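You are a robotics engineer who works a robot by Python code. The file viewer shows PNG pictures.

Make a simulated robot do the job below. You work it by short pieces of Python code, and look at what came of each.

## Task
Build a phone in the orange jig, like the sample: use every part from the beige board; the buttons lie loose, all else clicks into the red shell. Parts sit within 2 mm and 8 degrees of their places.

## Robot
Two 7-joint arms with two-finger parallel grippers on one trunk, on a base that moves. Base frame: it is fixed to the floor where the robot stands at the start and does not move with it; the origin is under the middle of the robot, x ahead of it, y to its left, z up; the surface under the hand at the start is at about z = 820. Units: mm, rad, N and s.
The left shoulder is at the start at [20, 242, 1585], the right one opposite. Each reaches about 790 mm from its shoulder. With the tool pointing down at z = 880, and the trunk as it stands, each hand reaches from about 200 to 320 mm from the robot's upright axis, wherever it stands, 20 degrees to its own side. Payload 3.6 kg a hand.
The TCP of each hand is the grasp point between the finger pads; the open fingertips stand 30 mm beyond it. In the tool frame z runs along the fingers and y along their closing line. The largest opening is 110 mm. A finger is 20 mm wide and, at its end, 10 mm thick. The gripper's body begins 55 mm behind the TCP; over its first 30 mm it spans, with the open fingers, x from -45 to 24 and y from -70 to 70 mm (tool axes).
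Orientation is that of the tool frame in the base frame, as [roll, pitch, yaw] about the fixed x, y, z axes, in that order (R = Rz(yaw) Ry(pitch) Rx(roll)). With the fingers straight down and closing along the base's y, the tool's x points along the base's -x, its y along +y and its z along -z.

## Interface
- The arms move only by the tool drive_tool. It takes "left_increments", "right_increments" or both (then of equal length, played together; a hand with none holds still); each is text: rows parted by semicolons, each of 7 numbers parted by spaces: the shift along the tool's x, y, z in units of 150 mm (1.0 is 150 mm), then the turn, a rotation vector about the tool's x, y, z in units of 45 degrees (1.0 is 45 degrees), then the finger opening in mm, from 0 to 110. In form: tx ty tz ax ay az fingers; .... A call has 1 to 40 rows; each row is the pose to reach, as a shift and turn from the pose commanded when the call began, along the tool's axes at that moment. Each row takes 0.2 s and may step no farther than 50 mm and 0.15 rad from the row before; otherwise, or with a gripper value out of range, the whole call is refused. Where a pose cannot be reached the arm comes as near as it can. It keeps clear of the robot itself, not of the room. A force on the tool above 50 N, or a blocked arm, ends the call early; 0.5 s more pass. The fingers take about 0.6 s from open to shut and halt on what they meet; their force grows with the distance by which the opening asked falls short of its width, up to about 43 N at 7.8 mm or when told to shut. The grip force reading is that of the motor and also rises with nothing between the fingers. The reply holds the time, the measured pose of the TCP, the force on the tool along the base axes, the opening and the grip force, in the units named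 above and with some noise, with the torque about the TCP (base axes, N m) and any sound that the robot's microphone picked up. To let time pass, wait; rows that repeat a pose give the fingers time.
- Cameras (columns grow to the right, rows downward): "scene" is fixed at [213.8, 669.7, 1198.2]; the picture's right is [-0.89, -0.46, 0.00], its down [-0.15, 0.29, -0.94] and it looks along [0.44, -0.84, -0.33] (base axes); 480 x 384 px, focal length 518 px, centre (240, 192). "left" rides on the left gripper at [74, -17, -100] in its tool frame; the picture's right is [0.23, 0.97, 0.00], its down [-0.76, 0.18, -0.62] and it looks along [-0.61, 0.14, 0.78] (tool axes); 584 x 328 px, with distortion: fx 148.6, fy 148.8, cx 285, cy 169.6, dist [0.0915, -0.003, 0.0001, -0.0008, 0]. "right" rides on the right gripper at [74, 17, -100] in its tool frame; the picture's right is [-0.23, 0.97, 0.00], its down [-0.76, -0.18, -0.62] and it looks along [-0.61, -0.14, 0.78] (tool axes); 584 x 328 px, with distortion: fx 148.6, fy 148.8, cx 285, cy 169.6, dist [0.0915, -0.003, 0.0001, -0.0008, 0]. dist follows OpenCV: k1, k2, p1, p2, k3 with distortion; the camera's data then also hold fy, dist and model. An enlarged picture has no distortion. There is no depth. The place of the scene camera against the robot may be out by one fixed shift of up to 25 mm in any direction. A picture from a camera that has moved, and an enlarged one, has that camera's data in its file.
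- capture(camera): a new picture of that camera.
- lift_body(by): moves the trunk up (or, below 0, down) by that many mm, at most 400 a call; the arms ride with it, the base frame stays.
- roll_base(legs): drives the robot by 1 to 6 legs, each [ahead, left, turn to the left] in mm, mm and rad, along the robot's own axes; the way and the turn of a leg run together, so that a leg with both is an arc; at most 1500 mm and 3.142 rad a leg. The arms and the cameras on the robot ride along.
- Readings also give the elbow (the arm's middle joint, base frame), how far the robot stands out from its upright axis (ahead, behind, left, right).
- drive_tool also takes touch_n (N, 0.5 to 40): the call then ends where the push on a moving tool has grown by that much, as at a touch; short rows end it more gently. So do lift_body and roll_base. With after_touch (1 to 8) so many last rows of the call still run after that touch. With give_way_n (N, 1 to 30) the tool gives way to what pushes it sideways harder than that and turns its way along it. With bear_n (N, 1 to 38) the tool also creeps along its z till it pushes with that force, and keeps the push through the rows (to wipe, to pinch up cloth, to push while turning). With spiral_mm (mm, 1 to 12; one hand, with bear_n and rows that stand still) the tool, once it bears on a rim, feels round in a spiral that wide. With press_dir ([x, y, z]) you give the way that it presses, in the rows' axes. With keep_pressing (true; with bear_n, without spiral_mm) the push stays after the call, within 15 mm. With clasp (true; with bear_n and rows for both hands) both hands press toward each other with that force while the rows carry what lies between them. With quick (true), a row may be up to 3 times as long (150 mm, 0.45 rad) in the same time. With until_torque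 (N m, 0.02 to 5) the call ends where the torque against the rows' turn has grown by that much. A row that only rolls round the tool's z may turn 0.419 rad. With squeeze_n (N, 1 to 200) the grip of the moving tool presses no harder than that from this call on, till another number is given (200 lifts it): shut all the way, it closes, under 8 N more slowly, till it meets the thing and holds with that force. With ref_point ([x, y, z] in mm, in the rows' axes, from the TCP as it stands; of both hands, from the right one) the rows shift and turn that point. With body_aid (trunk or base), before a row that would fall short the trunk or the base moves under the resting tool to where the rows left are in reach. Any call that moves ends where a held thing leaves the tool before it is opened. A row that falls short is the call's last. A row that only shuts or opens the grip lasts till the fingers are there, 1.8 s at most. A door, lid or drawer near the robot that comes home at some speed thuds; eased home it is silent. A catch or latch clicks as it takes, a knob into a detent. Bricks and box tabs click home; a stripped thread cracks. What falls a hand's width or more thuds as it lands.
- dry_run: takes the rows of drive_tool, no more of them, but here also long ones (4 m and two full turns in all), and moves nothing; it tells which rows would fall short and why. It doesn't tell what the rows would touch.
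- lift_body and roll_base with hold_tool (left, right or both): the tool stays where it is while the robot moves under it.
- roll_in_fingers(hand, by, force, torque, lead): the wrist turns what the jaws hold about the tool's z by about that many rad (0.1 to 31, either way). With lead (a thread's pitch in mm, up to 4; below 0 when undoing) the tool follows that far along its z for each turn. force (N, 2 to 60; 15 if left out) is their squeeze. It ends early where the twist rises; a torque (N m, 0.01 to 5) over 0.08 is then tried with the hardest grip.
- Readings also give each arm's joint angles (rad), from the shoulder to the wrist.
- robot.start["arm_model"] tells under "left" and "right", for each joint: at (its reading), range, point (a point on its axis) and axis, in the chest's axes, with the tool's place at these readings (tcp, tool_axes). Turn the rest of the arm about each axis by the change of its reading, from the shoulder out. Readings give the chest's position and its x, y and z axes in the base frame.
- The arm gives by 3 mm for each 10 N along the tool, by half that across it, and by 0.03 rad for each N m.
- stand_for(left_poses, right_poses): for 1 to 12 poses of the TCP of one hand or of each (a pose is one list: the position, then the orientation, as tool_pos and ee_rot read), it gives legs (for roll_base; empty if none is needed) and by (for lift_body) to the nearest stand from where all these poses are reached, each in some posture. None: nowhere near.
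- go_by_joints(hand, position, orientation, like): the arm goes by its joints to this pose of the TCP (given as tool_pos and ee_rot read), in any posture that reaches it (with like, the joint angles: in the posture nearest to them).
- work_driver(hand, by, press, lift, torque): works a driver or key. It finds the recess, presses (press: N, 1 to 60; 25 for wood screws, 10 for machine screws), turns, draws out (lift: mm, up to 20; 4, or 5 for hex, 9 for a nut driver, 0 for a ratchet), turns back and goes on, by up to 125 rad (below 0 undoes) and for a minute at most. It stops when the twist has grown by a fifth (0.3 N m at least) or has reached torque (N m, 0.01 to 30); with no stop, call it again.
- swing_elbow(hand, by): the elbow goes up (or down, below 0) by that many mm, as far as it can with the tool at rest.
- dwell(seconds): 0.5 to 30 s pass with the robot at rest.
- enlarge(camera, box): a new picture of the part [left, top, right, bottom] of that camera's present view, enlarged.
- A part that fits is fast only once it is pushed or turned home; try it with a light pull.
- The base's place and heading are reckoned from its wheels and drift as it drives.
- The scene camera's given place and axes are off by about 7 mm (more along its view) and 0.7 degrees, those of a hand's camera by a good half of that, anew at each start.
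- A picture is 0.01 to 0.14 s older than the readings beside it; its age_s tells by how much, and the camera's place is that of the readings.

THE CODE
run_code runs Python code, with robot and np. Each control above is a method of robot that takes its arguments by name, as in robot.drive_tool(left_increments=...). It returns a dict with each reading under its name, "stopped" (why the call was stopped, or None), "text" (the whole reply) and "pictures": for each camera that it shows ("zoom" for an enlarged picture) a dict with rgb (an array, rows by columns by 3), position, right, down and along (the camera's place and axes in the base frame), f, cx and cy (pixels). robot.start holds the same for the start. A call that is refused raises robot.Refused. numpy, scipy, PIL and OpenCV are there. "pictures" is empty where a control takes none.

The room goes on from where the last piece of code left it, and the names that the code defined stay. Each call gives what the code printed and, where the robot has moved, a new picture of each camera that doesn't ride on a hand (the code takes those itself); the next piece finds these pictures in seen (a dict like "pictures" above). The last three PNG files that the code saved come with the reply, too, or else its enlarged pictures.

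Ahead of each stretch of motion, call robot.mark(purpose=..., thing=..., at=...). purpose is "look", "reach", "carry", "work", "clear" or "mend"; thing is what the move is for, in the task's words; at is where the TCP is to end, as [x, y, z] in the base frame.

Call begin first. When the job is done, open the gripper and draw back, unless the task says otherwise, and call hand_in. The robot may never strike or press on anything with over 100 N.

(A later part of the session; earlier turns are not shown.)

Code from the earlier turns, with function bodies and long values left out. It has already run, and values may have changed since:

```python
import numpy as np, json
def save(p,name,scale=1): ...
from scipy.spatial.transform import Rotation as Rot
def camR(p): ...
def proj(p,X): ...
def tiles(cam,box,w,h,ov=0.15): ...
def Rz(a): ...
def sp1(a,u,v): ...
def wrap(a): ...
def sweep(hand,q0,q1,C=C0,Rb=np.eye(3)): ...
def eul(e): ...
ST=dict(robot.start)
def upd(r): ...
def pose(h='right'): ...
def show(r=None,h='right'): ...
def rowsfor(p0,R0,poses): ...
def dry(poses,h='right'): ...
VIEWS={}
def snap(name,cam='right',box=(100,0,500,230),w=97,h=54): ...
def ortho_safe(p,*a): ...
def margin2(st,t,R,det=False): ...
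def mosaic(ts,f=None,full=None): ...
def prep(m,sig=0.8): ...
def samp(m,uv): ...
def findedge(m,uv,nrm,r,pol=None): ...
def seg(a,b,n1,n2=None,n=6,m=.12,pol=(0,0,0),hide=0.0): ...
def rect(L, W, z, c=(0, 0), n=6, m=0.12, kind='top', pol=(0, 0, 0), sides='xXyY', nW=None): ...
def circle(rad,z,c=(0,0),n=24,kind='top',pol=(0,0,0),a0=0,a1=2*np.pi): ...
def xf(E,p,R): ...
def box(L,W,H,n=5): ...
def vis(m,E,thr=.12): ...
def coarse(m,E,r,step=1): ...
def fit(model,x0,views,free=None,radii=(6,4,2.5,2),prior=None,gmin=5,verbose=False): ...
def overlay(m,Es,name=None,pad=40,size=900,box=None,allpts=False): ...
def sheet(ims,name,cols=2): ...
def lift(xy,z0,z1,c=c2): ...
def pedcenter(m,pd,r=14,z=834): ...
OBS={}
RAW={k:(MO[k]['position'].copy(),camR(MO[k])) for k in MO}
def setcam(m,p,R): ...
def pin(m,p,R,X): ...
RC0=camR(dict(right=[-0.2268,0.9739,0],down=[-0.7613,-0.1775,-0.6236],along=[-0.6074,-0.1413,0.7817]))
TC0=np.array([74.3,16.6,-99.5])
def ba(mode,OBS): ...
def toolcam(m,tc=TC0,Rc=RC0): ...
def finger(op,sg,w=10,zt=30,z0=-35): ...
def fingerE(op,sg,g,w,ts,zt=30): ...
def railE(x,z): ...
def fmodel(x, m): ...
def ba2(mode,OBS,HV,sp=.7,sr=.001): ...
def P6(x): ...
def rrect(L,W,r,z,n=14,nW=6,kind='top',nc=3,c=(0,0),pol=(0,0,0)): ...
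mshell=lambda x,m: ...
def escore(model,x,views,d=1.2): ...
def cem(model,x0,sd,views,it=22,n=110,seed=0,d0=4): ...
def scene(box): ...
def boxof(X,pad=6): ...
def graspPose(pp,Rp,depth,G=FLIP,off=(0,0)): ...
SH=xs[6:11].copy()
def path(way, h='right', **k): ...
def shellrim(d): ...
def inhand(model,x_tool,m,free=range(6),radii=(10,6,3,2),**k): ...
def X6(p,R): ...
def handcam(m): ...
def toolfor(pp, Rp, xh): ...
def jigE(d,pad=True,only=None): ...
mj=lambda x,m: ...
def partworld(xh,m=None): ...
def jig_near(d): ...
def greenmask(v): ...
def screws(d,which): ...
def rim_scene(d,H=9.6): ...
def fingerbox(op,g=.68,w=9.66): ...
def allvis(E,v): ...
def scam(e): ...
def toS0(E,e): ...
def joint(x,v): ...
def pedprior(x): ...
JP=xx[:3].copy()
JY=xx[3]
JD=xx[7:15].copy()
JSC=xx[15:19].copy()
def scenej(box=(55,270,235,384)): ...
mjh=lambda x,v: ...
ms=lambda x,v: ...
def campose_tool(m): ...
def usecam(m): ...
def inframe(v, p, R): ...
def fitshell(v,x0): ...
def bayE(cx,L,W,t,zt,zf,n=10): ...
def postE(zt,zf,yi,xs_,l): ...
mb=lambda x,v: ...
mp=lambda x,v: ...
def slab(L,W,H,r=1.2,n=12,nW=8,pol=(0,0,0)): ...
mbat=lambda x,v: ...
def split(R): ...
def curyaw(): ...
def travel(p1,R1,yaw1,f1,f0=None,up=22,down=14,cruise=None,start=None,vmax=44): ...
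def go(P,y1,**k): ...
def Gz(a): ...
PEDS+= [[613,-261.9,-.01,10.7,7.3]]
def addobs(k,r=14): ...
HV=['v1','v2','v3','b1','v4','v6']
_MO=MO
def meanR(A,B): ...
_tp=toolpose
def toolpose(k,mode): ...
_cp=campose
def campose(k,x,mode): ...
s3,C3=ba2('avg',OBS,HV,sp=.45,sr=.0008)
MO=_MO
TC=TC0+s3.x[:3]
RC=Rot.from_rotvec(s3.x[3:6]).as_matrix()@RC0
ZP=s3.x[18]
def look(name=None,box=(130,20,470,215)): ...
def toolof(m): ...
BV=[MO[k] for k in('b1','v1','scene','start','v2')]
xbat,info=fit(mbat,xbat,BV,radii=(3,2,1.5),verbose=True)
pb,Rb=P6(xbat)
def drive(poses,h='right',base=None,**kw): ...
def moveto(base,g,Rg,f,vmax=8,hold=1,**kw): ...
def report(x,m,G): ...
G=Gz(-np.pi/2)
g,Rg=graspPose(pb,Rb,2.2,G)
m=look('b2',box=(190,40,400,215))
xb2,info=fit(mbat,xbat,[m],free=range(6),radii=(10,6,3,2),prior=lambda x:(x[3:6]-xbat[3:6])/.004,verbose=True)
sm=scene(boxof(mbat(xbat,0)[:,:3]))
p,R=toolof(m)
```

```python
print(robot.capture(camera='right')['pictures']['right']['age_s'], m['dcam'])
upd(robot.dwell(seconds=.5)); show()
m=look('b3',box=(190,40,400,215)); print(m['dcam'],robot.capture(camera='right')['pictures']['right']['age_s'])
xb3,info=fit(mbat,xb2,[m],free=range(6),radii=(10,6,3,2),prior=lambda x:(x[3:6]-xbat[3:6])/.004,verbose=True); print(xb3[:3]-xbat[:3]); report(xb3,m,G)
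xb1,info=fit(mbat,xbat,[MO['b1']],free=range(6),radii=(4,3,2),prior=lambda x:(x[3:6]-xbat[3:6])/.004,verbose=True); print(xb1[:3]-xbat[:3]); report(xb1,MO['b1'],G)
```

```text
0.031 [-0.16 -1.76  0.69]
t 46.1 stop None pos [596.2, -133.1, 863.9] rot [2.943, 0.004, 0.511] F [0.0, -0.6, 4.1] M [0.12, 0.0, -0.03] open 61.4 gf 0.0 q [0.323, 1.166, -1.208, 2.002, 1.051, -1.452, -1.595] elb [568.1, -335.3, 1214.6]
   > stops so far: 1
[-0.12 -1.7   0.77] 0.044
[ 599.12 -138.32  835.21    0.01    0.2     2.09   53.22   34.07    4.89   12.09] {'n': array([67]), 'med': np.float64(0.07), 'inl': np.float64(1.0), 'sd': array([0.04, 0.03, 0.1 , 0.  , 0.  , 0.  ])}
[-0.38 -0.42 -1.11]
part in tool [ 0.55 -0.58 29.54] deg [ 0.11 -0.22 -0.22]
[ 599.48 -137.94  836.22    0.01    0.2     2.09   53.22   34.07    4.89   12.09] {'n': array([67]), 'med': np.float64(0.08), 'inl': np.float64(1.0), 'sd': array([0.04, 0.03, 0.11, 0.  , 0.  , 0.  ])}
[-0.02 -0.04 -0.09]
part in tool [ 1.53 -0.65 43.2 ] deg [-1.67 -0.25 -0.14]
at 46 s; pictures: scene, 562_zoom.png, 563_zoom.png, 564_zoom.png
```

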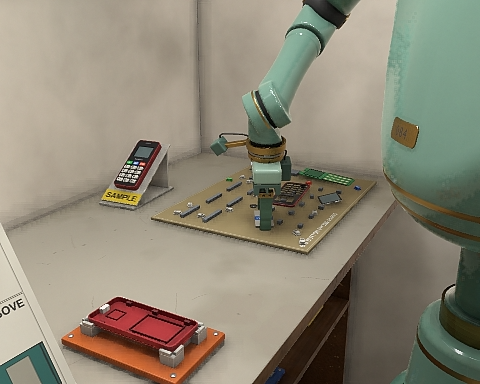

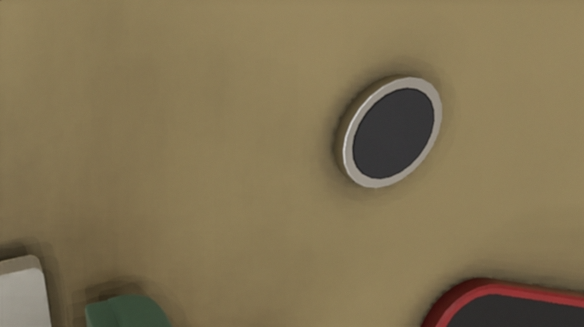

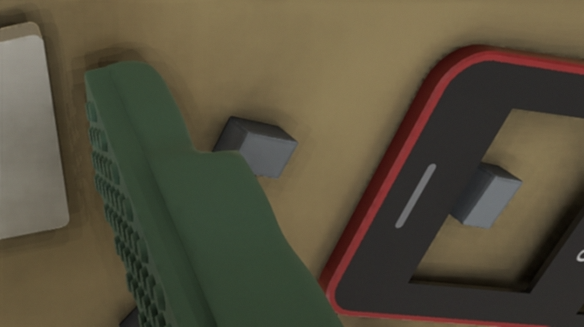

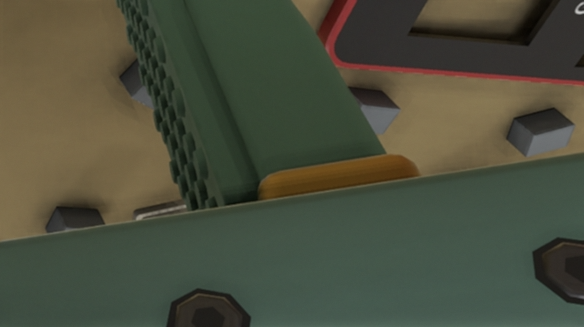

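```python
p,R=pose()
drive([(p,R,0)],squeeze_n=15); show()
m=look('b4',box=(190,40,400,215)); print(m['dcam'])
xb4,info=fit(mbat,xb3,[m],free=range(6),radii=(10,6,3,2),prior=lambda x:(x[3:6]-xbat[3:6])/.02,verbose=True); print(xb4[:3]-xbat[:3]); report(xb4,m,G)
sm=scene(boxof(mbat(xbat,0)[:,:3])); p,R=toolof(m)
sheet([overlay(m,mbat(xb4,m),size=700,pad=100),overlay(sm,allvis(xf(fingerbox(ST['right_opening']),p-(xb4[:3]-xbat[:3]),R),sm),size=700)],'a.png')
```

```text
t 47.1 stop None pos [597.3, -132.6, 865.9] rot [2.943, 0.004, 0.511] F [0.4, -0.4, 2.0] M [0.03, 0.05, 0.02] open 52.3 gf 11.7 q [0.323, 1.166, -1.208, 2.0, 1.051, -1.45, -1.597] elb [568.1, -335.3, 1214.6]
   > right joints allow a turn about the tool's z of: [5.76, -1.396]
   > stops so far: 1
[-0.99 -1.24 -1.68]
[ 599.81 -137.74  836.75    0.01    0.2     2.09   53.22   34.07    4.89   12.09] {'n': array([58]), 'med': np.float64(0.07), 'inl': np.float64(1.0), 'sd': array([0.06, 0.05, 0.14, 0.  , 0.  , 0.  ])}
[0.32 0.15 0.44]
part in tool [ 0.54 -0.27 28.82] deg [ 0.09 -0.2  -0.22]
at 47 s; pictures: scene, a.png
```

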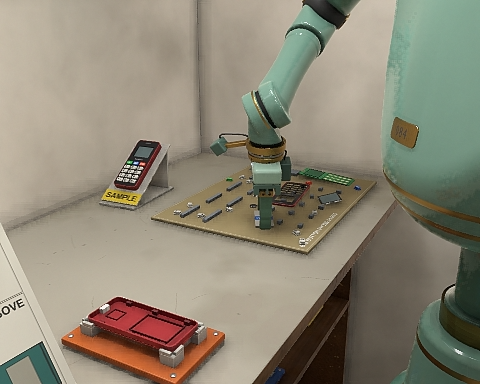

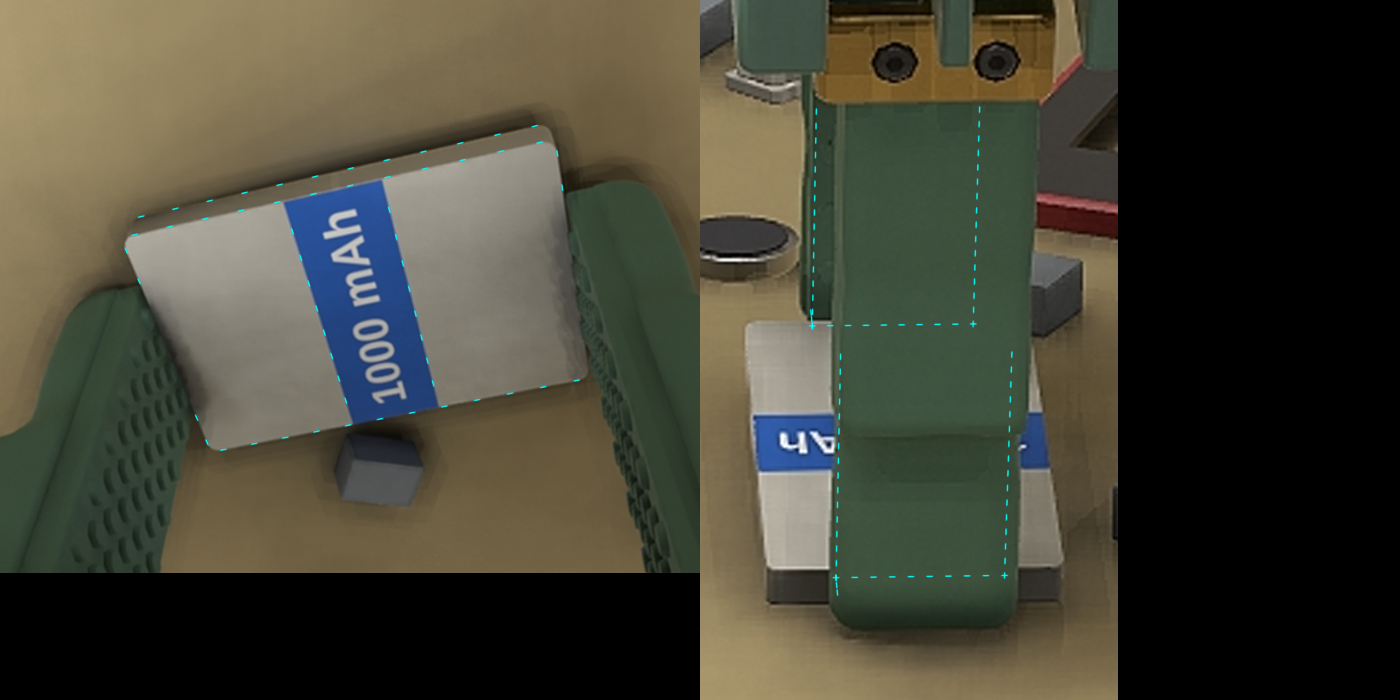

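```python
# shell pose in the jig, from the scene camera
SHF=lambda v=0: np.vstack([rim_scene(SH),bayE(-22.2,53.8,34.8,.8,-4.2,-7),bayE(41.8,16.6,16.6,.8,-5,-7,5)])
sj=MO['shell_in_jig']; sj['mask']=None
msj=lambda x,v: xf(np.vstack([rim_scene(SH),bayE(x[4],x[5],x[6],x[7],x[8],x[9]),bayE(x[10],x[11],x[11],x[7],x[12],x[9],5)]),x[:3],Rz(x[3]))
y=np.r_[JP+[.2,.28,8.5],JY,-22.2,53.8,34.8,.8,-4.2,-7,41.8,16.6,-5]
y=cem(msj,y,[.3,.3,.3,.002]+[0]*9,[sj],it=10,n=60,d0=2)
y,info=fit(msj,y,[sj],radii=(2.5,2,1.5),prior=lambda x:np.r_[(x[:2]-JP[:2]-[.2,.28])/.15,(x[9]+7)/.3],verbose=True); print(y[:3]-JP,np.degrees(y[3]))
overlay(sj,msj(y,0),'a.png',size=1400,pad=20)
SP=y[:3].copy(); SY=y[3]; BAY=y[4:].copy()
def ph(x,y_,z): return SP+Rz(SY)@np.array([x,y_,z],float)
def held(x,m):
    p,R=toolof(m); pb,Rb=P6(x); return R.T@(pb-p),R.T@Rb
def toolfor2(pp,Rp,h): R=Rp@h[1].T; return np.array(pp)-R@h[0],R
HB=held(xb4,m)
pt,Rt=toolfor2(ph(BAY[0],0,-2+12),Rz(SY),HB)
robot.mark(purpose='carry',thing='battery',at=(pt-[0,0,12]).round(1).tolist())
P,y1=travel(pt,Rt,np.radians(270),0,up=25,down=14); print(len(P),pt)
if go(P,y1): show()
m=look('b5',box=(130,0,470,215)); print(m['dcam']); save(m,'b.png',.7)
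sm=scenej(); MO['b5s']=sm; save(sm,'c.png',1.2)
```

```text
[570.02 263.87 852.58  -0.01 -22.1   54.63  35.59   0.13  -4.38  -7.11  41.96  17.6   -5.38] {'n': array([212]), 'med': np.float64(0.09), 'inl': np.float64(0.94), 'sd': array([0.17, 0.2 , 0.17, 0.  , 0.05, 0.27, 0.26, 0.26, 0.13, 0.12, 0.07, 0.26, 0.12])}
[ 0.58 -0.32  7.92] -0.7430738496929461
20 [547.7 264.8 891.4]
t 51.7 stop None pos [546.0, 265.8, 890.3] rot [-3.141, -0.008, -1.581] F [0.2, -0.1, -1.1] M [0.02, 0.02, -0.01] open 52.2 gf 12.6 q [0.681, 0.051, -1.038, 1.216, 1.168, -1.885, 0.576] elb [517.4, -22.1, 1112.2]
   > right joints allow a turn about the tool's z of: [2.443, -3.665]
   > stops so far: 1
[ 1.4  -0.91 -0.54]
at 52 s; pictures: scene, a.png, b.png, c.png
```

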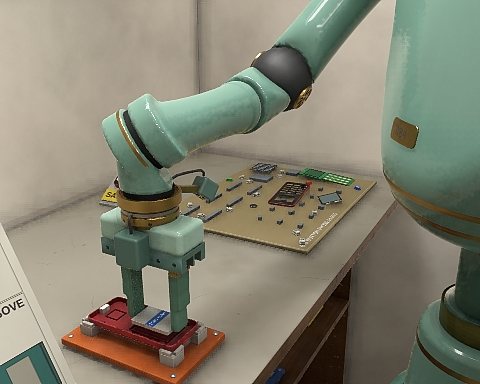

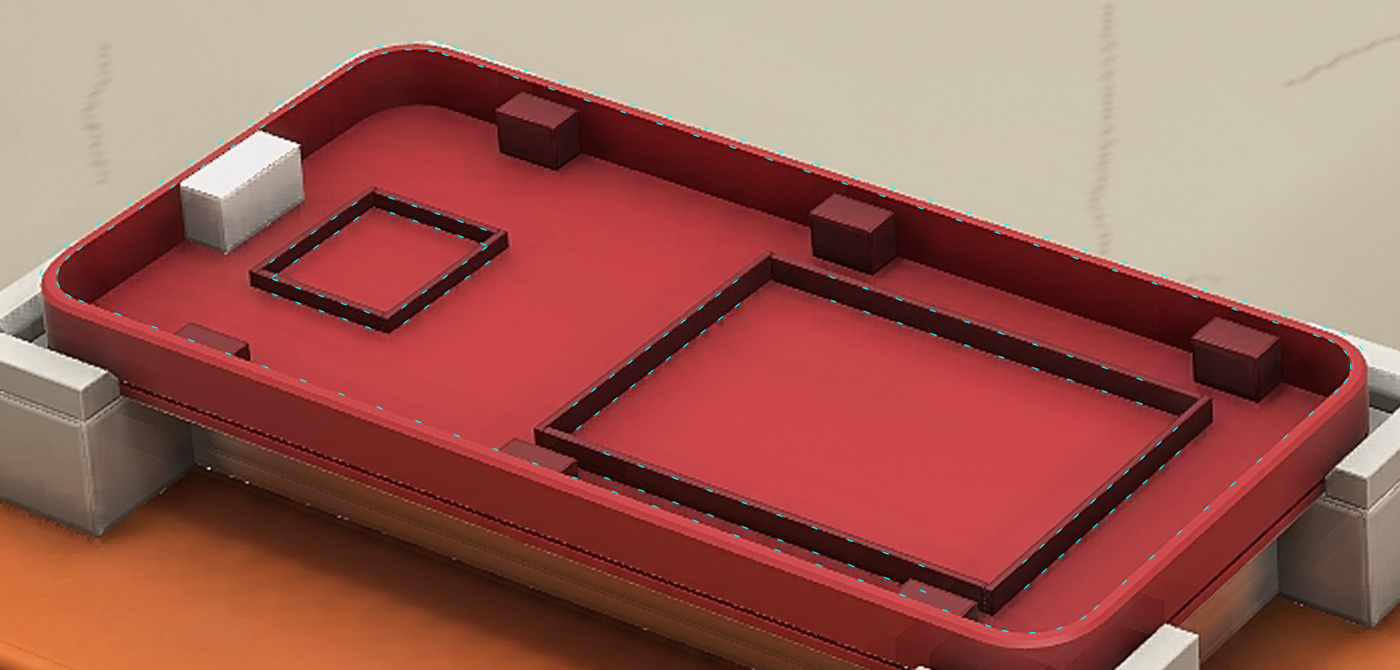

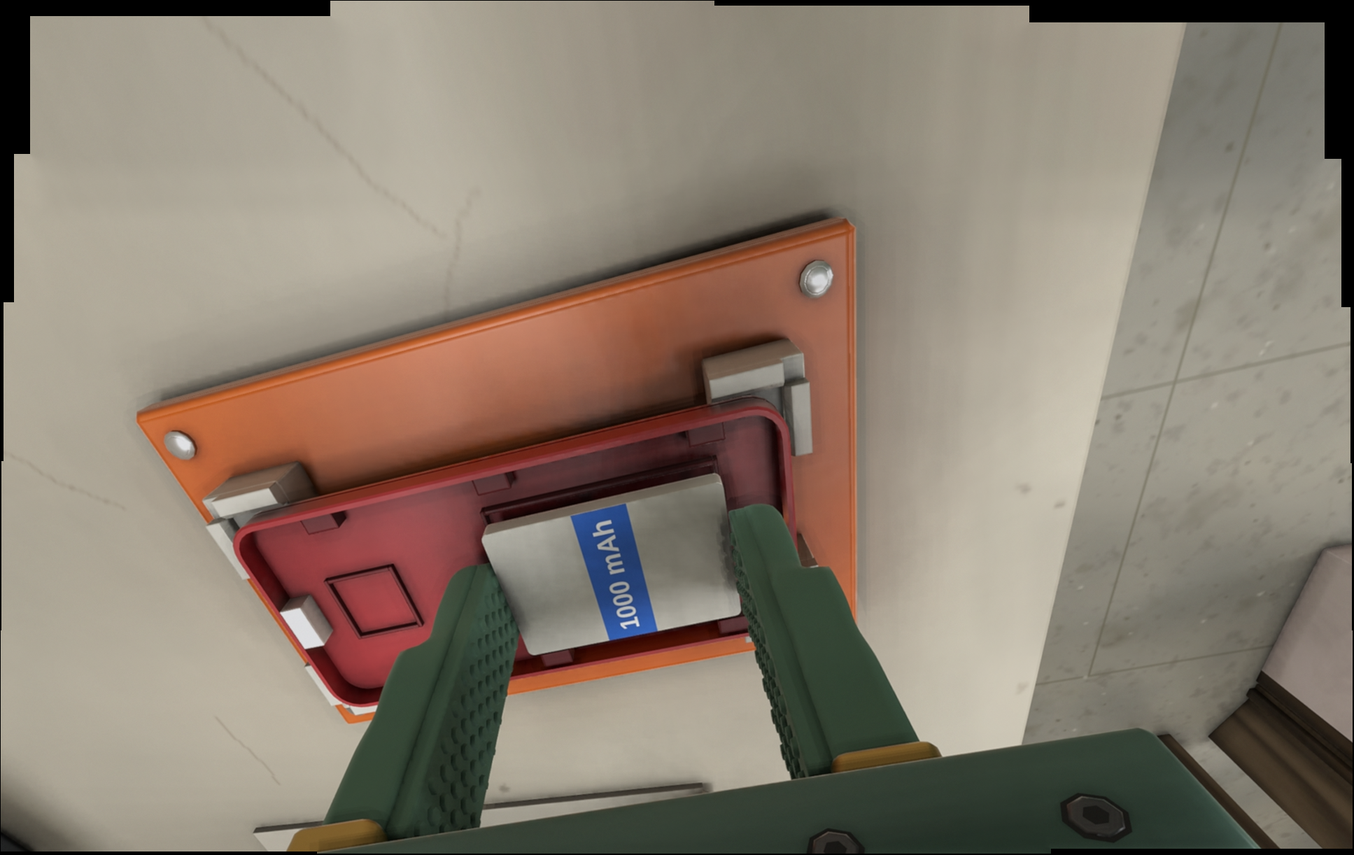

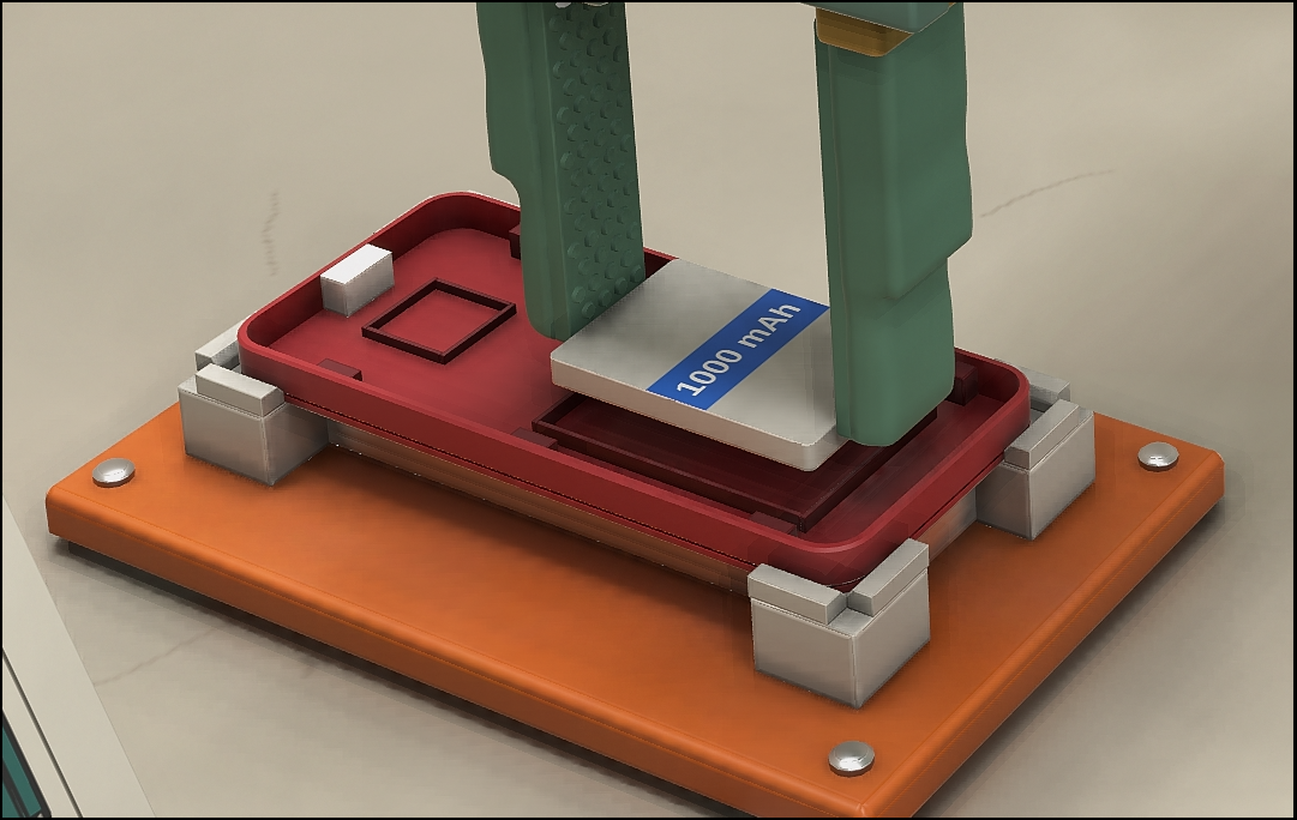

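```python
from scipy.spatial import ConvexHull
def occlude(E,v,hulls,pad=3):
    E=E.copy(); uv=proj(v,E[:,:3])
    for H in hulls:
        eq=ConvexHull(proj(v,H)).equations; ins=(uv@eq[:,:2].T+eq[:,2]).max(1)<pad
        E[ins,6:12]=0
    return E
def prism(L,W,z0,z1,p,R,r=0):
    c=[(sx*(L/2-a),sy*(W/2-b),z) for sx in(-1,1) for sy in(-1,1) for z in(z0,z1) for a,b in(((0,r),(r*.3,r*.3),(r,0)) if r else((0,0),))]
    return np.array(c)@R.T+p
def jigtop(d):
    a,b,lw,ll,h,pL,pW,ll2=d; E=[]; N=(-1,-1,-1)
    for sx in(-1,1):
        for sy in(-1,1):
            E.append(rect(lw,ll,h,(sx*(a-lw/2),sy*(b-ll2-ll/2)),n=2,nW=6,m=.2,pol=N))
            E.append(rect(ll,lw,h,(sx*(a-ll2-ll/2),sy*(b-lw/2)),n=6,nW=2,m=.2,pol=N))
    return np.vstack(E+[screws(JSC,[(-1,-1),(-1,1),(1,1),(1,-1)])])
def rimE(v,d=None):
    L,W,t,r,H=SH if d is None else d
    o=rrect(L,W,r,0,n=20,nW=9,nc=3,kind='sil',pol=(0,1,.8)); i=rrect(L-2*t,W-2*t,r-t,0,n=20,nW=9,nc=3,kind='infoot',pol=(1,.3,.3))
    return np.vstack([o,i])
def camshift(E,v,e):
    # edges as seen by v's nominal camera if the true camera is shifted by e[:3], turned by e[3:]
    Ri=Rot.from_rotvec(e[3:6]).as_matrix().T; c=v['position']; return xf(E,c-Ri@(c+e[:3]),Ri)
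def applyshift(v,e): setcam(v,v['position']+e[:3],Rot.from_rotvec(e[3:6]).as_matrix()@camR(v))
def staticE(v,hulls,sp=None,sy=None,rim=True):
    sp=SP if sp is None else sp; sy=SY if sy is None else sy
    J=occlude(xf(jigtop(JD),JP,Rz(JY)),v,[prism(130,58,-8.5,0,sp,Rz(sy),8)]+hulls)
    return np.vstack([J,occlude(xf(rimE(v),sp,Rz(sy)),v,hulls)]) if rim else J
def locate(v,hulls=(),extra=None,rim=True,verbose=True,sig=1.):
    E=staticE(v,list(hulls),rim=rim)
    if extra is not None: E=np.vstack([E,occlude(extra,v,list(hulls))])
    md=lambda e,v: camshift(E,v,e)
    e=cem(md,np.zeros(6),[sig,sig,sig,0,0,0],[v],it=10,n=60,d0=5)
    e,info=fit(md,e,[v],radii=(4,3,2,1.5),prior=lambda e:np.r_[e[:3]/2,e[3:]/.004])
    applyshift(v,e); v['E']=E
    if verbose: print('located: shift',e[:3],e[3:]*1e3,info['n'],'%.2f'%info['med'],'%.2f'%info['inl'])
    return e,info
# shell in the jig from hand view b5 + scene
m=MO['b5']; p,R=toolof(m); hb=prism(53,34,-5,0,p+R@HB[0],R@HB[1])
locate(m,[hb],rim=False)
md=lambda x,v: occlude(xf(rimE(v,[x[4],x[5],x[6],x[7],0]),x[:3],Rz(x[3])),v,[hb] if v is m else [])
y=np.r_[JP+[.2,.1,8.4],JY,130.1,58,1.68,8.2]
y=cem(md,y,[.3,.3,.3,.002,0,0,0,0],[m,sj],it=10,n=60,d0=3)
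y,info=fit(md,y,[m,sj],radii=(3,2,1.5),verbose=True); print(y[:3]-JP,np.degrees(y[3]))
sheet([overlay(m,[m['E'],md(y,m)],size=1300,pad=20),overlay(sj,[md(y,sj),occlude(xf(jigtop(JD),JP,Rz(JY)),sj,[prism(130,58,-8.5,0,y[:3],Rz(y[3]),8)])],size=1300,pad=20)],'a.png',1)
```

```text
located: shift [ 0.   -0.88 -0.51] [0.72 2.46 0.89] [97] 0.25 0.99
[569.52 264.45 853.    -0.01 128.96  57.09   1.12   7.77] {'n': array([51, 66]), 'med': np.float64(0.08), 'inl': np.float64(1.0), 'sd': array([0.04, 0.02, 0.07, 0.  , 0.12, 0.16, 0.03, 0.17])}
[0.08 0.26 8.34] -0.7433295769741409
at 52 s; pictures: a.png
```

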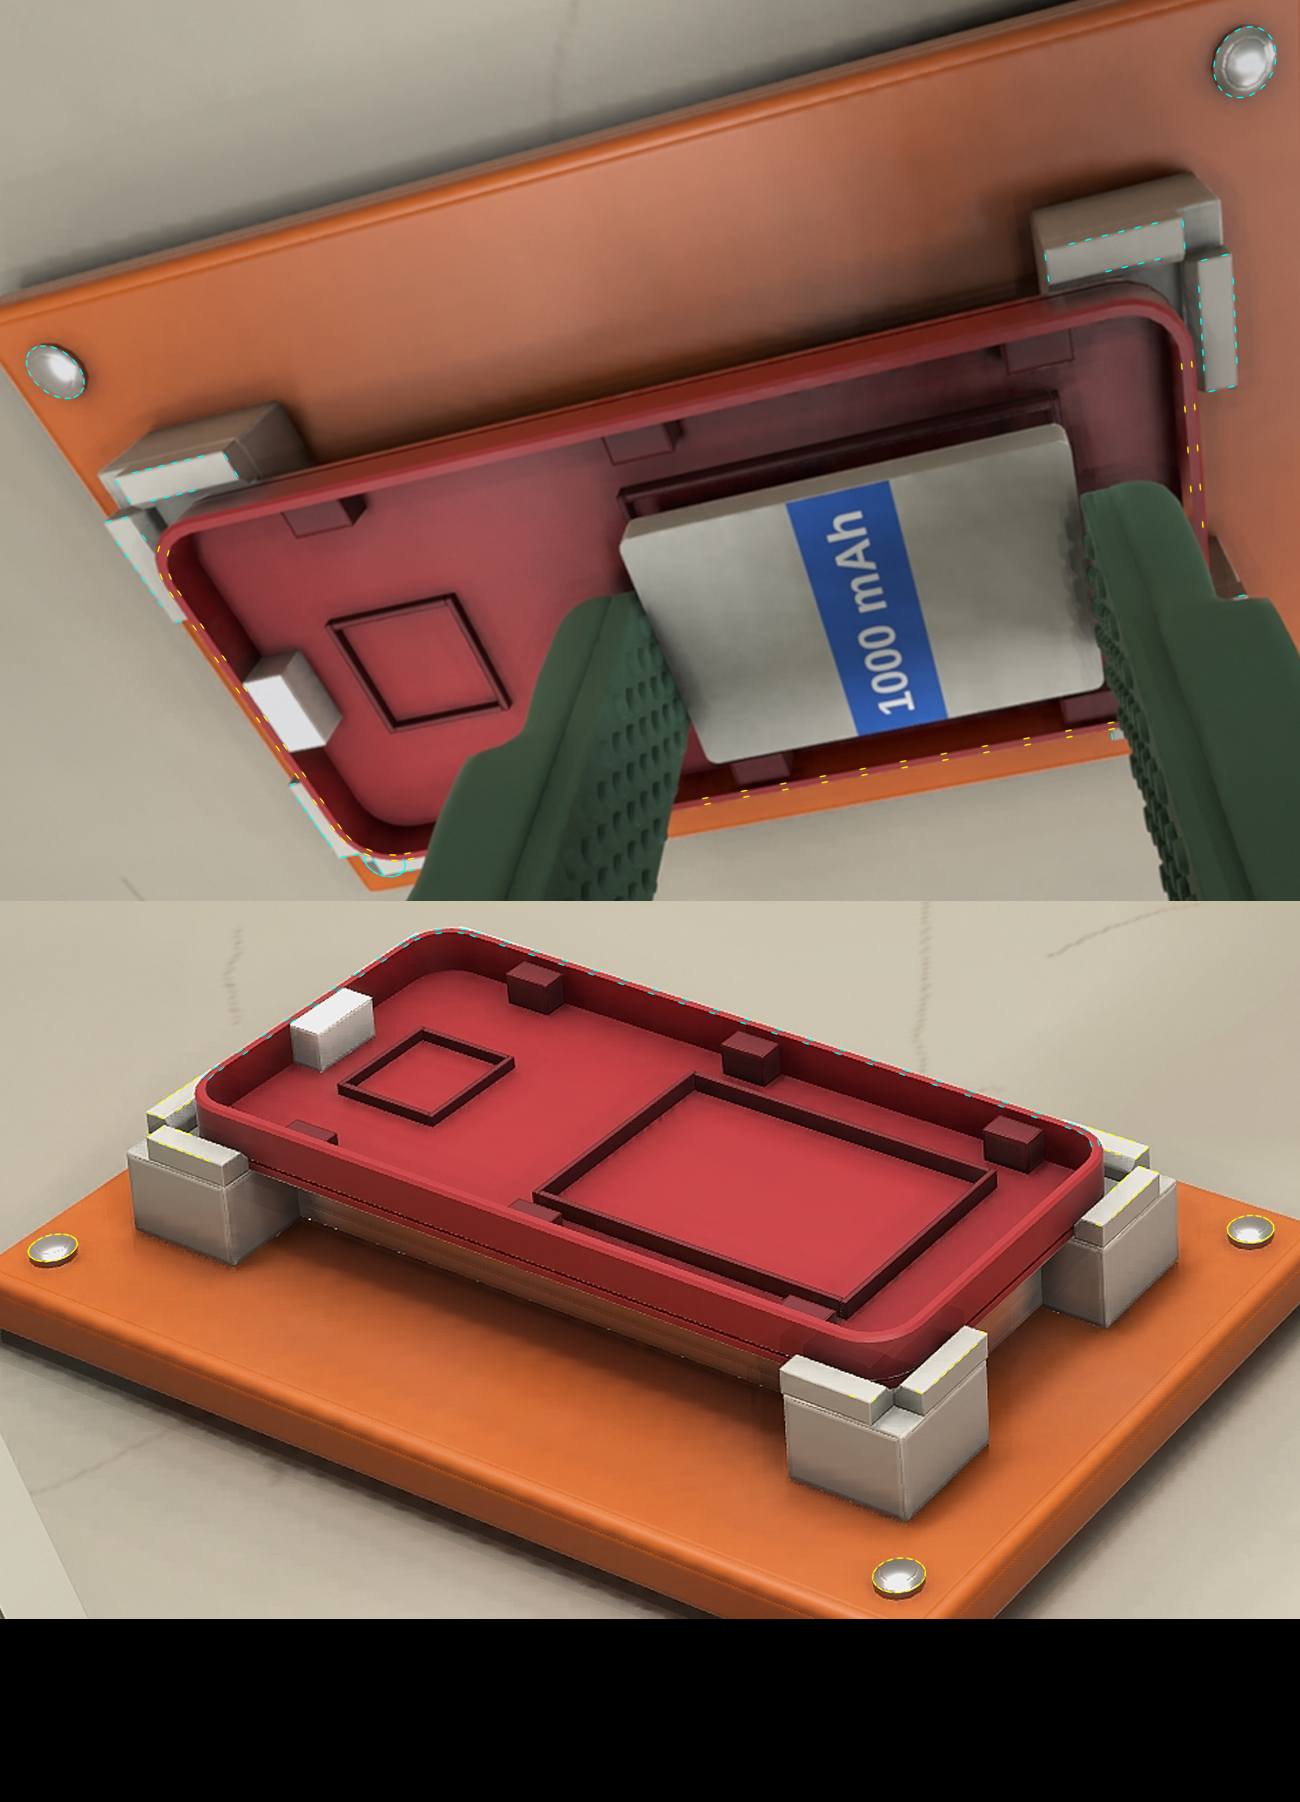

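```python
SP=JP+[.12,.27,8.35]; SY=np.radians(-.74); RIMD=[129.3,57.4,1.28,7.9,0]
def rimE(v,d=None):
    L,W,t,r,H=RIMD if d is None else d
    i=rrect(L-2*t,W-2*t,r-t,0,n=20,nW=9,nc=3,kind='infoot',pol=(1,.3,.3))
    return i
BD=np.array([53,34,5,12.])
def batE(d=BD):
    L,W,H,s=d
    return np.vstack([rect(L,W,0,n=14,nW=9,m=2.),rect(L,W,-H,n=14,nW=9,m=2.,kind='foot'),rect(s,W,0,sides='xX',n=10,pol=(1,.6,0))])
def inphone(x):
    pb,Rb=P6(x); return Rz(-SY)@(pb-SP),np.degrees(Rot.from_matrix(Rz(-SY)@Rb).as_euler('xyz'))
def stereo(E,h,m,sm,sig=.6,verbose=True,rot=.02):
    p,R=toolof(m); x0=X6(p+R@h[0],R@h[1]); md=lambda x,v: xf(E,*P6(x))
    x=cem(md,x0,[sig,sig,sig,.004,.004,.004],[m,sm],it=10,n=60,d0=3)
    x,info=fit(md,x,[m,sm],radii=(3,2,1.5),prior=lambda x:wrap(x[3:6]-x0[3:6])/rot)
    if verbose: print('part in phone',*inphone(x),info['n'],'%.2f %.2f'%(info['med'],info['inl']),'in tool',held(x,m)[0])
    return x
sm=MO['b5s']; sm['mask']=greenmask(sm)
locate(m,[hb])
xb5=stereo(batE(),HB,m,sm)
md=lambda x,v: xf(batE(x[6:]),*P6(x)); z,info=fit(md,np.r_[xb5,BD],[m,sm],radii=(2,1.5),verbose=True); print(inphone(z))
sheet([overlay(m,xf(batE(),*P6(xb5)),size=700),overlay(sm,xf(batE(),*P6(xb5)),size=700)],'a.png')
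```

```text
located: shift [ 0.05 -0.07  0.01] [0.46 0.28 0.04] [125] 0.18 0.99
part in phone [-23.    -1.1    8.06] [-0.3  -0.27  0.28] [69, 64] 0.22 0.99 in tool [ 0.68 -0.19 28.51]
[546.56 263.68 861.06  -0.01  -0.    -0.01  53.09  34.12   4.96  12.09] {'n': array([69, 63]), 'med': np.float64(0.09), 'inl': np.float64(0.92), 'sd': array([0.02, 0.02, 0.03, 0.  , 0.  , 0.  , 0.07, 0.06, 0.07, 0.03])}
(array([-22.99,  -1.08,   8.05]), array([-0.43, -0.15,  0.31]))
at 52 s; pictures: a.png
```

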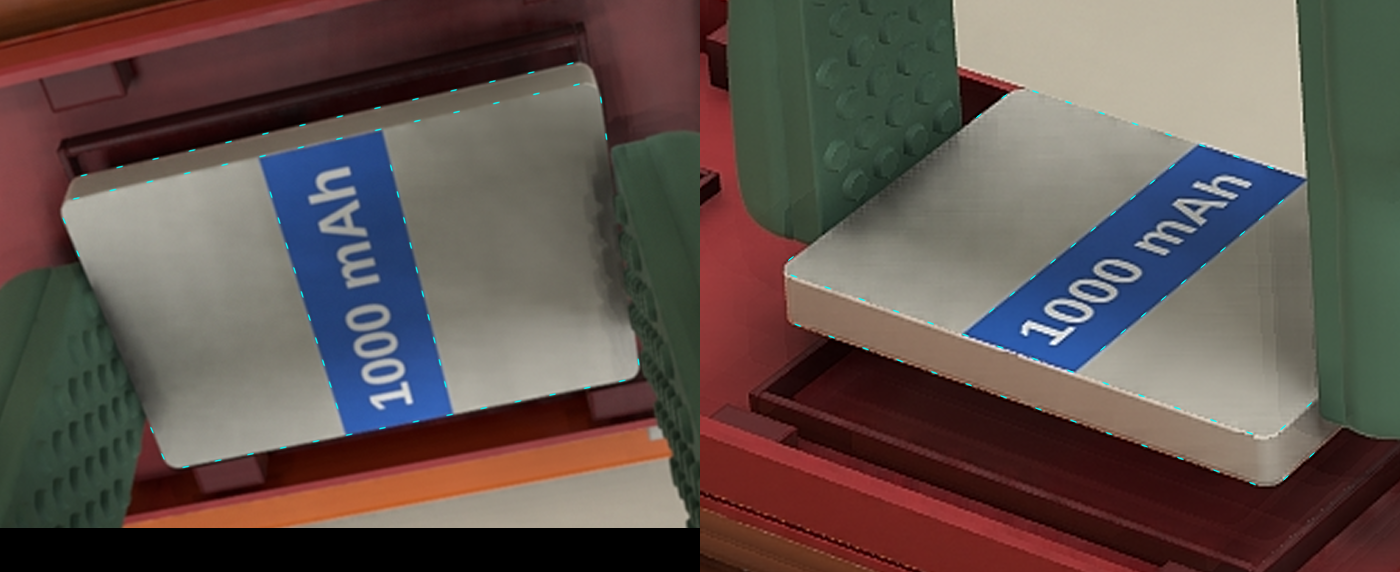

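```python
sjp=inframe(sj,SP,Rz(SY)); mp_=inframe(MO['b5'],SP,Rz(SY))
mb2=lambda x,v: np.vstack([bayE(x[0],x[1],x[2],.8,x[3],x[4]),bayE(x[5],x[6],x[6],.8,x[7],x[4],5)])+np.r_[0,x[8],np.zeros(13)]
z,info=fit(mb2,[-22,53.9,34.9,-4.4,-7,42,16.9,-5.4,0],[sjp],radii=(3,2,1.5),verbose=True)
def place_step(h,base,xy,ztop,yaw=0,f=0,**kw):
    pt,Rt=toolfor2(ph(*xy,ztop),Rz(SY+yaw),h); return moveto(base,pt,Rt,f,**kw)
def check(E,h,hull,name=None,box=(130,20,470,215),sbox=(55,270,235,384),extra=None,pic='a.png',rim=True):
    m=look(name,box); sm=scenej(sbox); sm['mask']=greenmask(sm)
    p,R=toolof(m); locate(m,[prism(*hull,p+R@h[0],R@h[1])],extra=extra,rim=rim)
    x=stereo(E,h,m,sm)
    if pic: sheet([overlay(m,xf(E,*P6(x)),size=750,pad=60),overlay(sm,xf(E,*P6(x)),size=750,pad=60)],pic)
    return m,sm,x,held(x,m)
HB=held(xb5,m)
place_step(HB,toolof(m),(-22,0),1.8,vmax=4); show()
m,sm,xb6,HB=check(batE(),HB,(53,34,-5,0),'b6')
```

```text
[ 3462783.92   552806.41   360522.75 -3570618.12 -3599291.61  4109434.77   178878.86 -3580670.75 -4213324.81] {'n': array([118]), 'med': np.float64(0.05), 'inl': np.float64(1.0), 'sd': array([9.98e+09, 1.59e+09, 1.04e+09, 1.03e+10, 1.04e+10, 1.18e+10, 5.16e+08, 1.03e+10, 1.21e+10])}
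t 52.7 stop None pos [548.4, 265.5, 882.8] rot [3.136, 0.002, -1.592] F [-1.1, 0.4, 0.0] M [-0.02, 0.01, -0.01] open 52.2 gf 12.1 q [0.679, 0.047, -1.038, 1.192, 1.152, -1.845, 0.553] elb [518.8, -18.3, 1110.2]
   > right joints allow a turn about the tool's z of: [2.443, -3.665]
   > stops so far: 1
located: shift [-0.3  -0.37  0.28] [-0.83  1.66  2.38] [124] 0.20 0.99
part in phone [-22.01  -0.11   1.63] [-0.05  0.   -0.22] [71, 58] 0.14 0.98 in tool [ 0.72 -0.25 28.45]
at 53 s; pictures: scene, a.png
```

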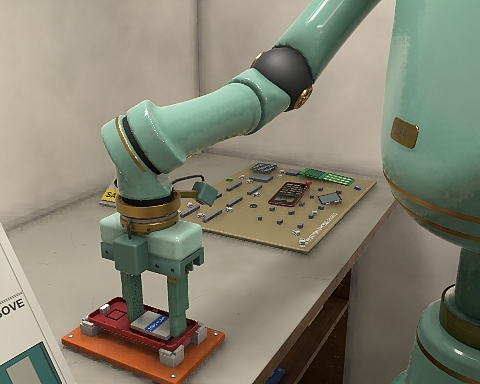

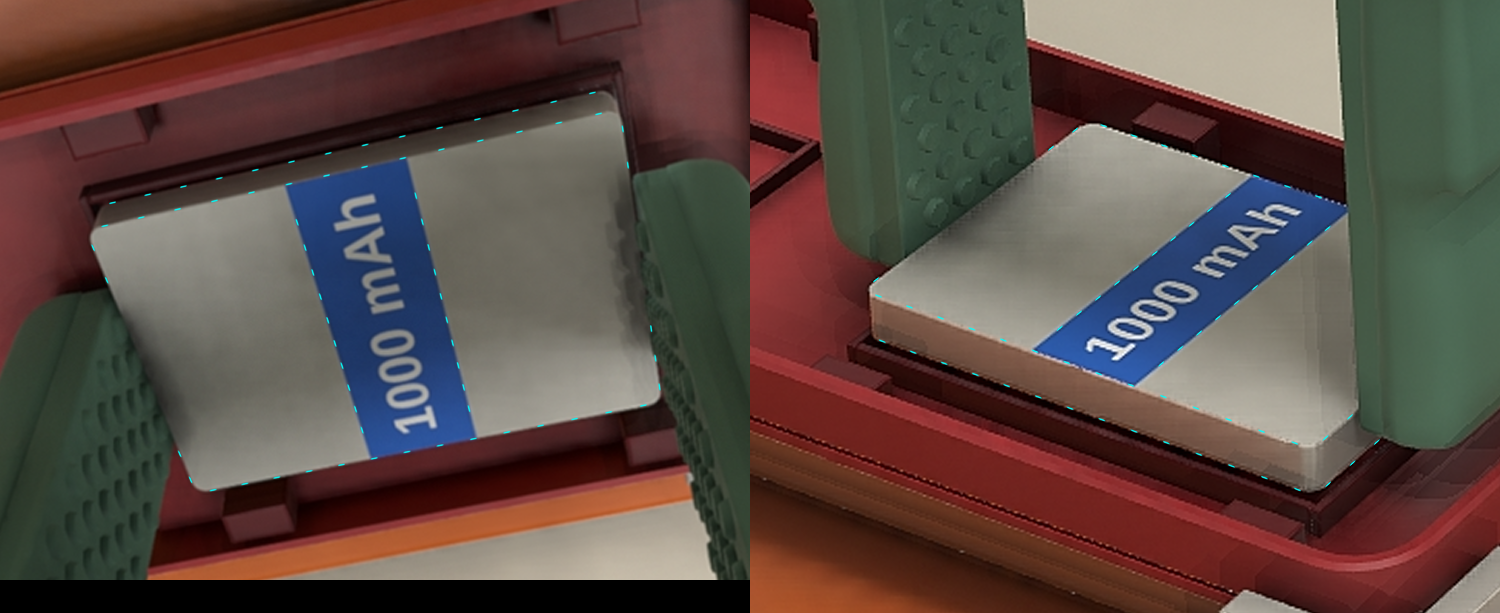

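```python
def down(dist,f,step=1.,dxy=(0,0),base=None,**kw):
    p,R=pose() if base is None else base; n=int(np.ceil(dist/step))
    P=[(p+np.array([dxy[0],dxy[1],0])*min(1,i/1.)-[0,0,dist*i/n],R,f) for i in range(1,n+1)]
    return drive(P,base=(p,R),**kw)
down(6.5,0,.9,dxy=(0,.1),base=toolof(m),touch_n=4); show()
m,sm,xb7,HB=check(batE(),HB,(53,34,-5,0),'b7')
```

```text
t 54.7 stop stopped in row 7 (right hand): the force on the tool changed by as much as was asked; the commanded pose now lies on the row's line, as far along as the tool got pos [548.2, 266.8, 880.6] rot [3.138, 0.002, -1.592] F [0.4, 0.6, 1.3] M [-0.02, 0.0, 0.0] open 52.2 gf 12.9 q [0.677, 0.042, -1.042, 1.18, 1.143, -1.833, 0.546] elb [519.7, -18.1, 1110.2]
   > right joints allow a turn about the tool's z of: [2.443, -3.665]
   > heard: snap
   > stops so far: 1
   > stopped in row 7 (right hand): the force on the tool changed by as much as was asked; the commanded pose now lies on the row's line, as far along as the tool got
located: shift [-0.18 -1.01  0.02] [-1.1   0.01  1.65] [109] 0.21 1.00
part in phone [-22.49   0.39  -1.22] [-0.22 -0.05 -0.26] [68, 49] 0.20 0.96 in tool [ 0.75 -0.25 28.32]
at 55 s; pictures: scene, a.png
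```

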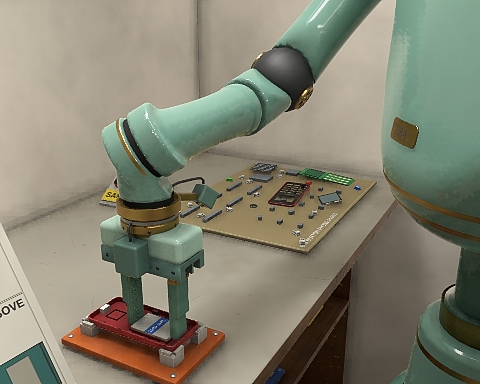

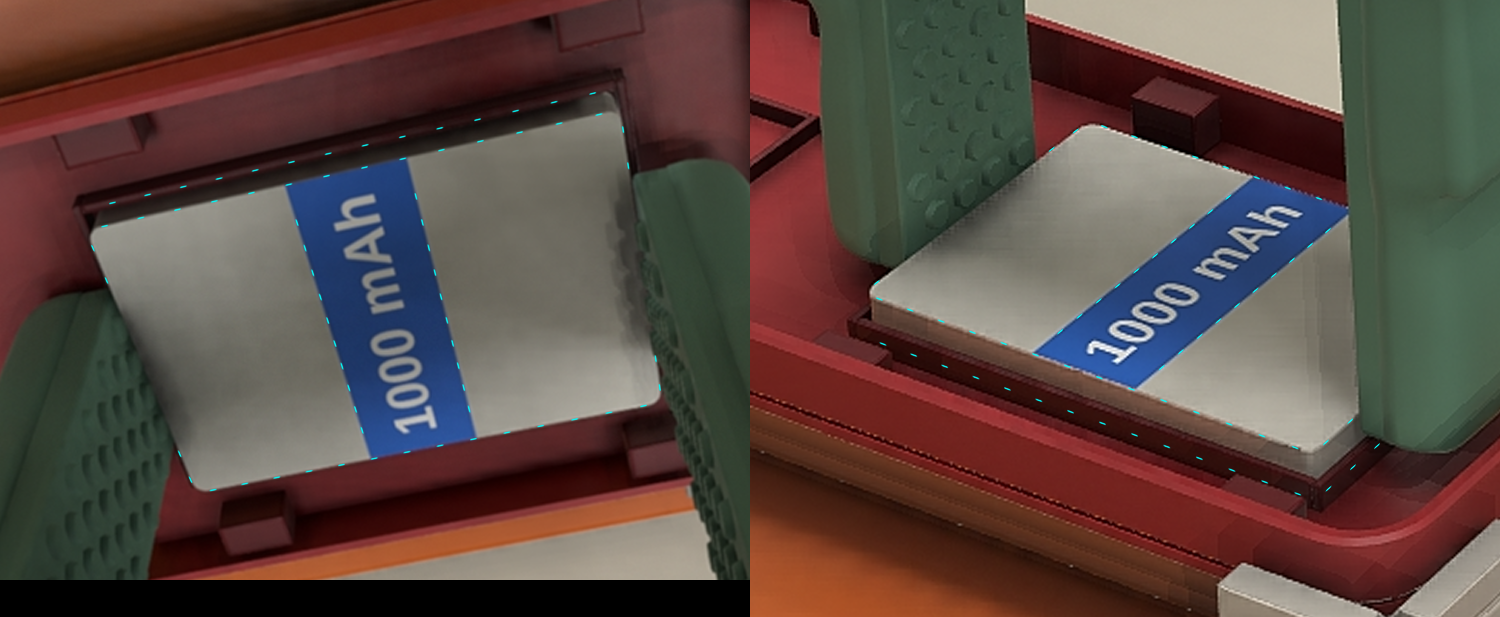

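```python
robot.mark(purpose='work',thing='battery',at=toolof(m)[0].round(1).tolist())
p,R=toolof(m)
drive([(p-[0,0,z],R,0) for z in (1.2,2.4,2.4,2.4)],base=(p,R)); show()
TOP=lambda E: E[E[:,8]>.5]
m,sm,xb8,HB=check(TOP(batE()),HB,(53,34,-5,0),'b8')
drive([(p+[0,0,z],R,0) for z in (1.3,2.6,3.8,3.8,3.8)],base=(p,R)); show()
m=look('b9'); sm=scenej(); sm['mask']=greenmask(sm); p,R=toolof(m); locate(m,[prism(53,34,-5,0,p+R@HB[0],R@HB[1])],rim=False)
xb9=stereo(TOP(batE()),HB,m,sm)
overlay(sm,[xf(rim_scene(SH),SP,Rz(SY)),xf(TOP(batE()),*P6(xb9))],'b.png',size=1300);
```

```text
t 55.5 stop None pos [548.2, 266.7, 880.3] rot [3.14, 0.0, -1.59] F [-1.5, -2.3, 6.6] M [-0.08, -0.04, 0.05] open 52.2 gf 12.3 q [0.677, 0.042, -1.044, 1.178, 1.14, -1.831, 0.545] elb [519.7, -18.1, 1110.2]
   > right joints allow a turn about the tool's z of: [2.443, -3.665]
   > heard: pop
   > stops so far: 1
located: shift [-0.18 -1.13  0.02] [-0.16  0.51  0.99] [108] 0.23 1.00
part in phone [-22.46   0.16  -1.53] [-0.09 -0.17 -0.23] [55, 47] 0.14 0.98 in tool [ 0.78 -0.24 28.34]
t 56.6 stop None pos [548.0, 266.3, 880.7] rot [3.14, 0.002, -1.588] F [2.1, 0.9, -0.4] M [-0.04, -0.06, 0.06] open 52.2 gf 12.9 q [0.675, 0.044, -1.042, 1.187, 1.141, -1.836, 0.55] elb [519.2, -19.1, 1109.2]
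   > right joints allow a turn about the tool's z of: [2.443, -3.665]
   > heard: snap
   > stops so far: 1
located: shift [ 0.05 -1.18  0.1 ] [0.24 2.2  1.06] [92] 0.21 0.99
part in phone [-22.62  -0.16  -1.12] [-0.07 -0.18 -0.24] [55, 47] 0.19 1.00 in tool [ 0.73 -0.27 28.46]
at 57 s; pictures: scene, a.png, b.png
```

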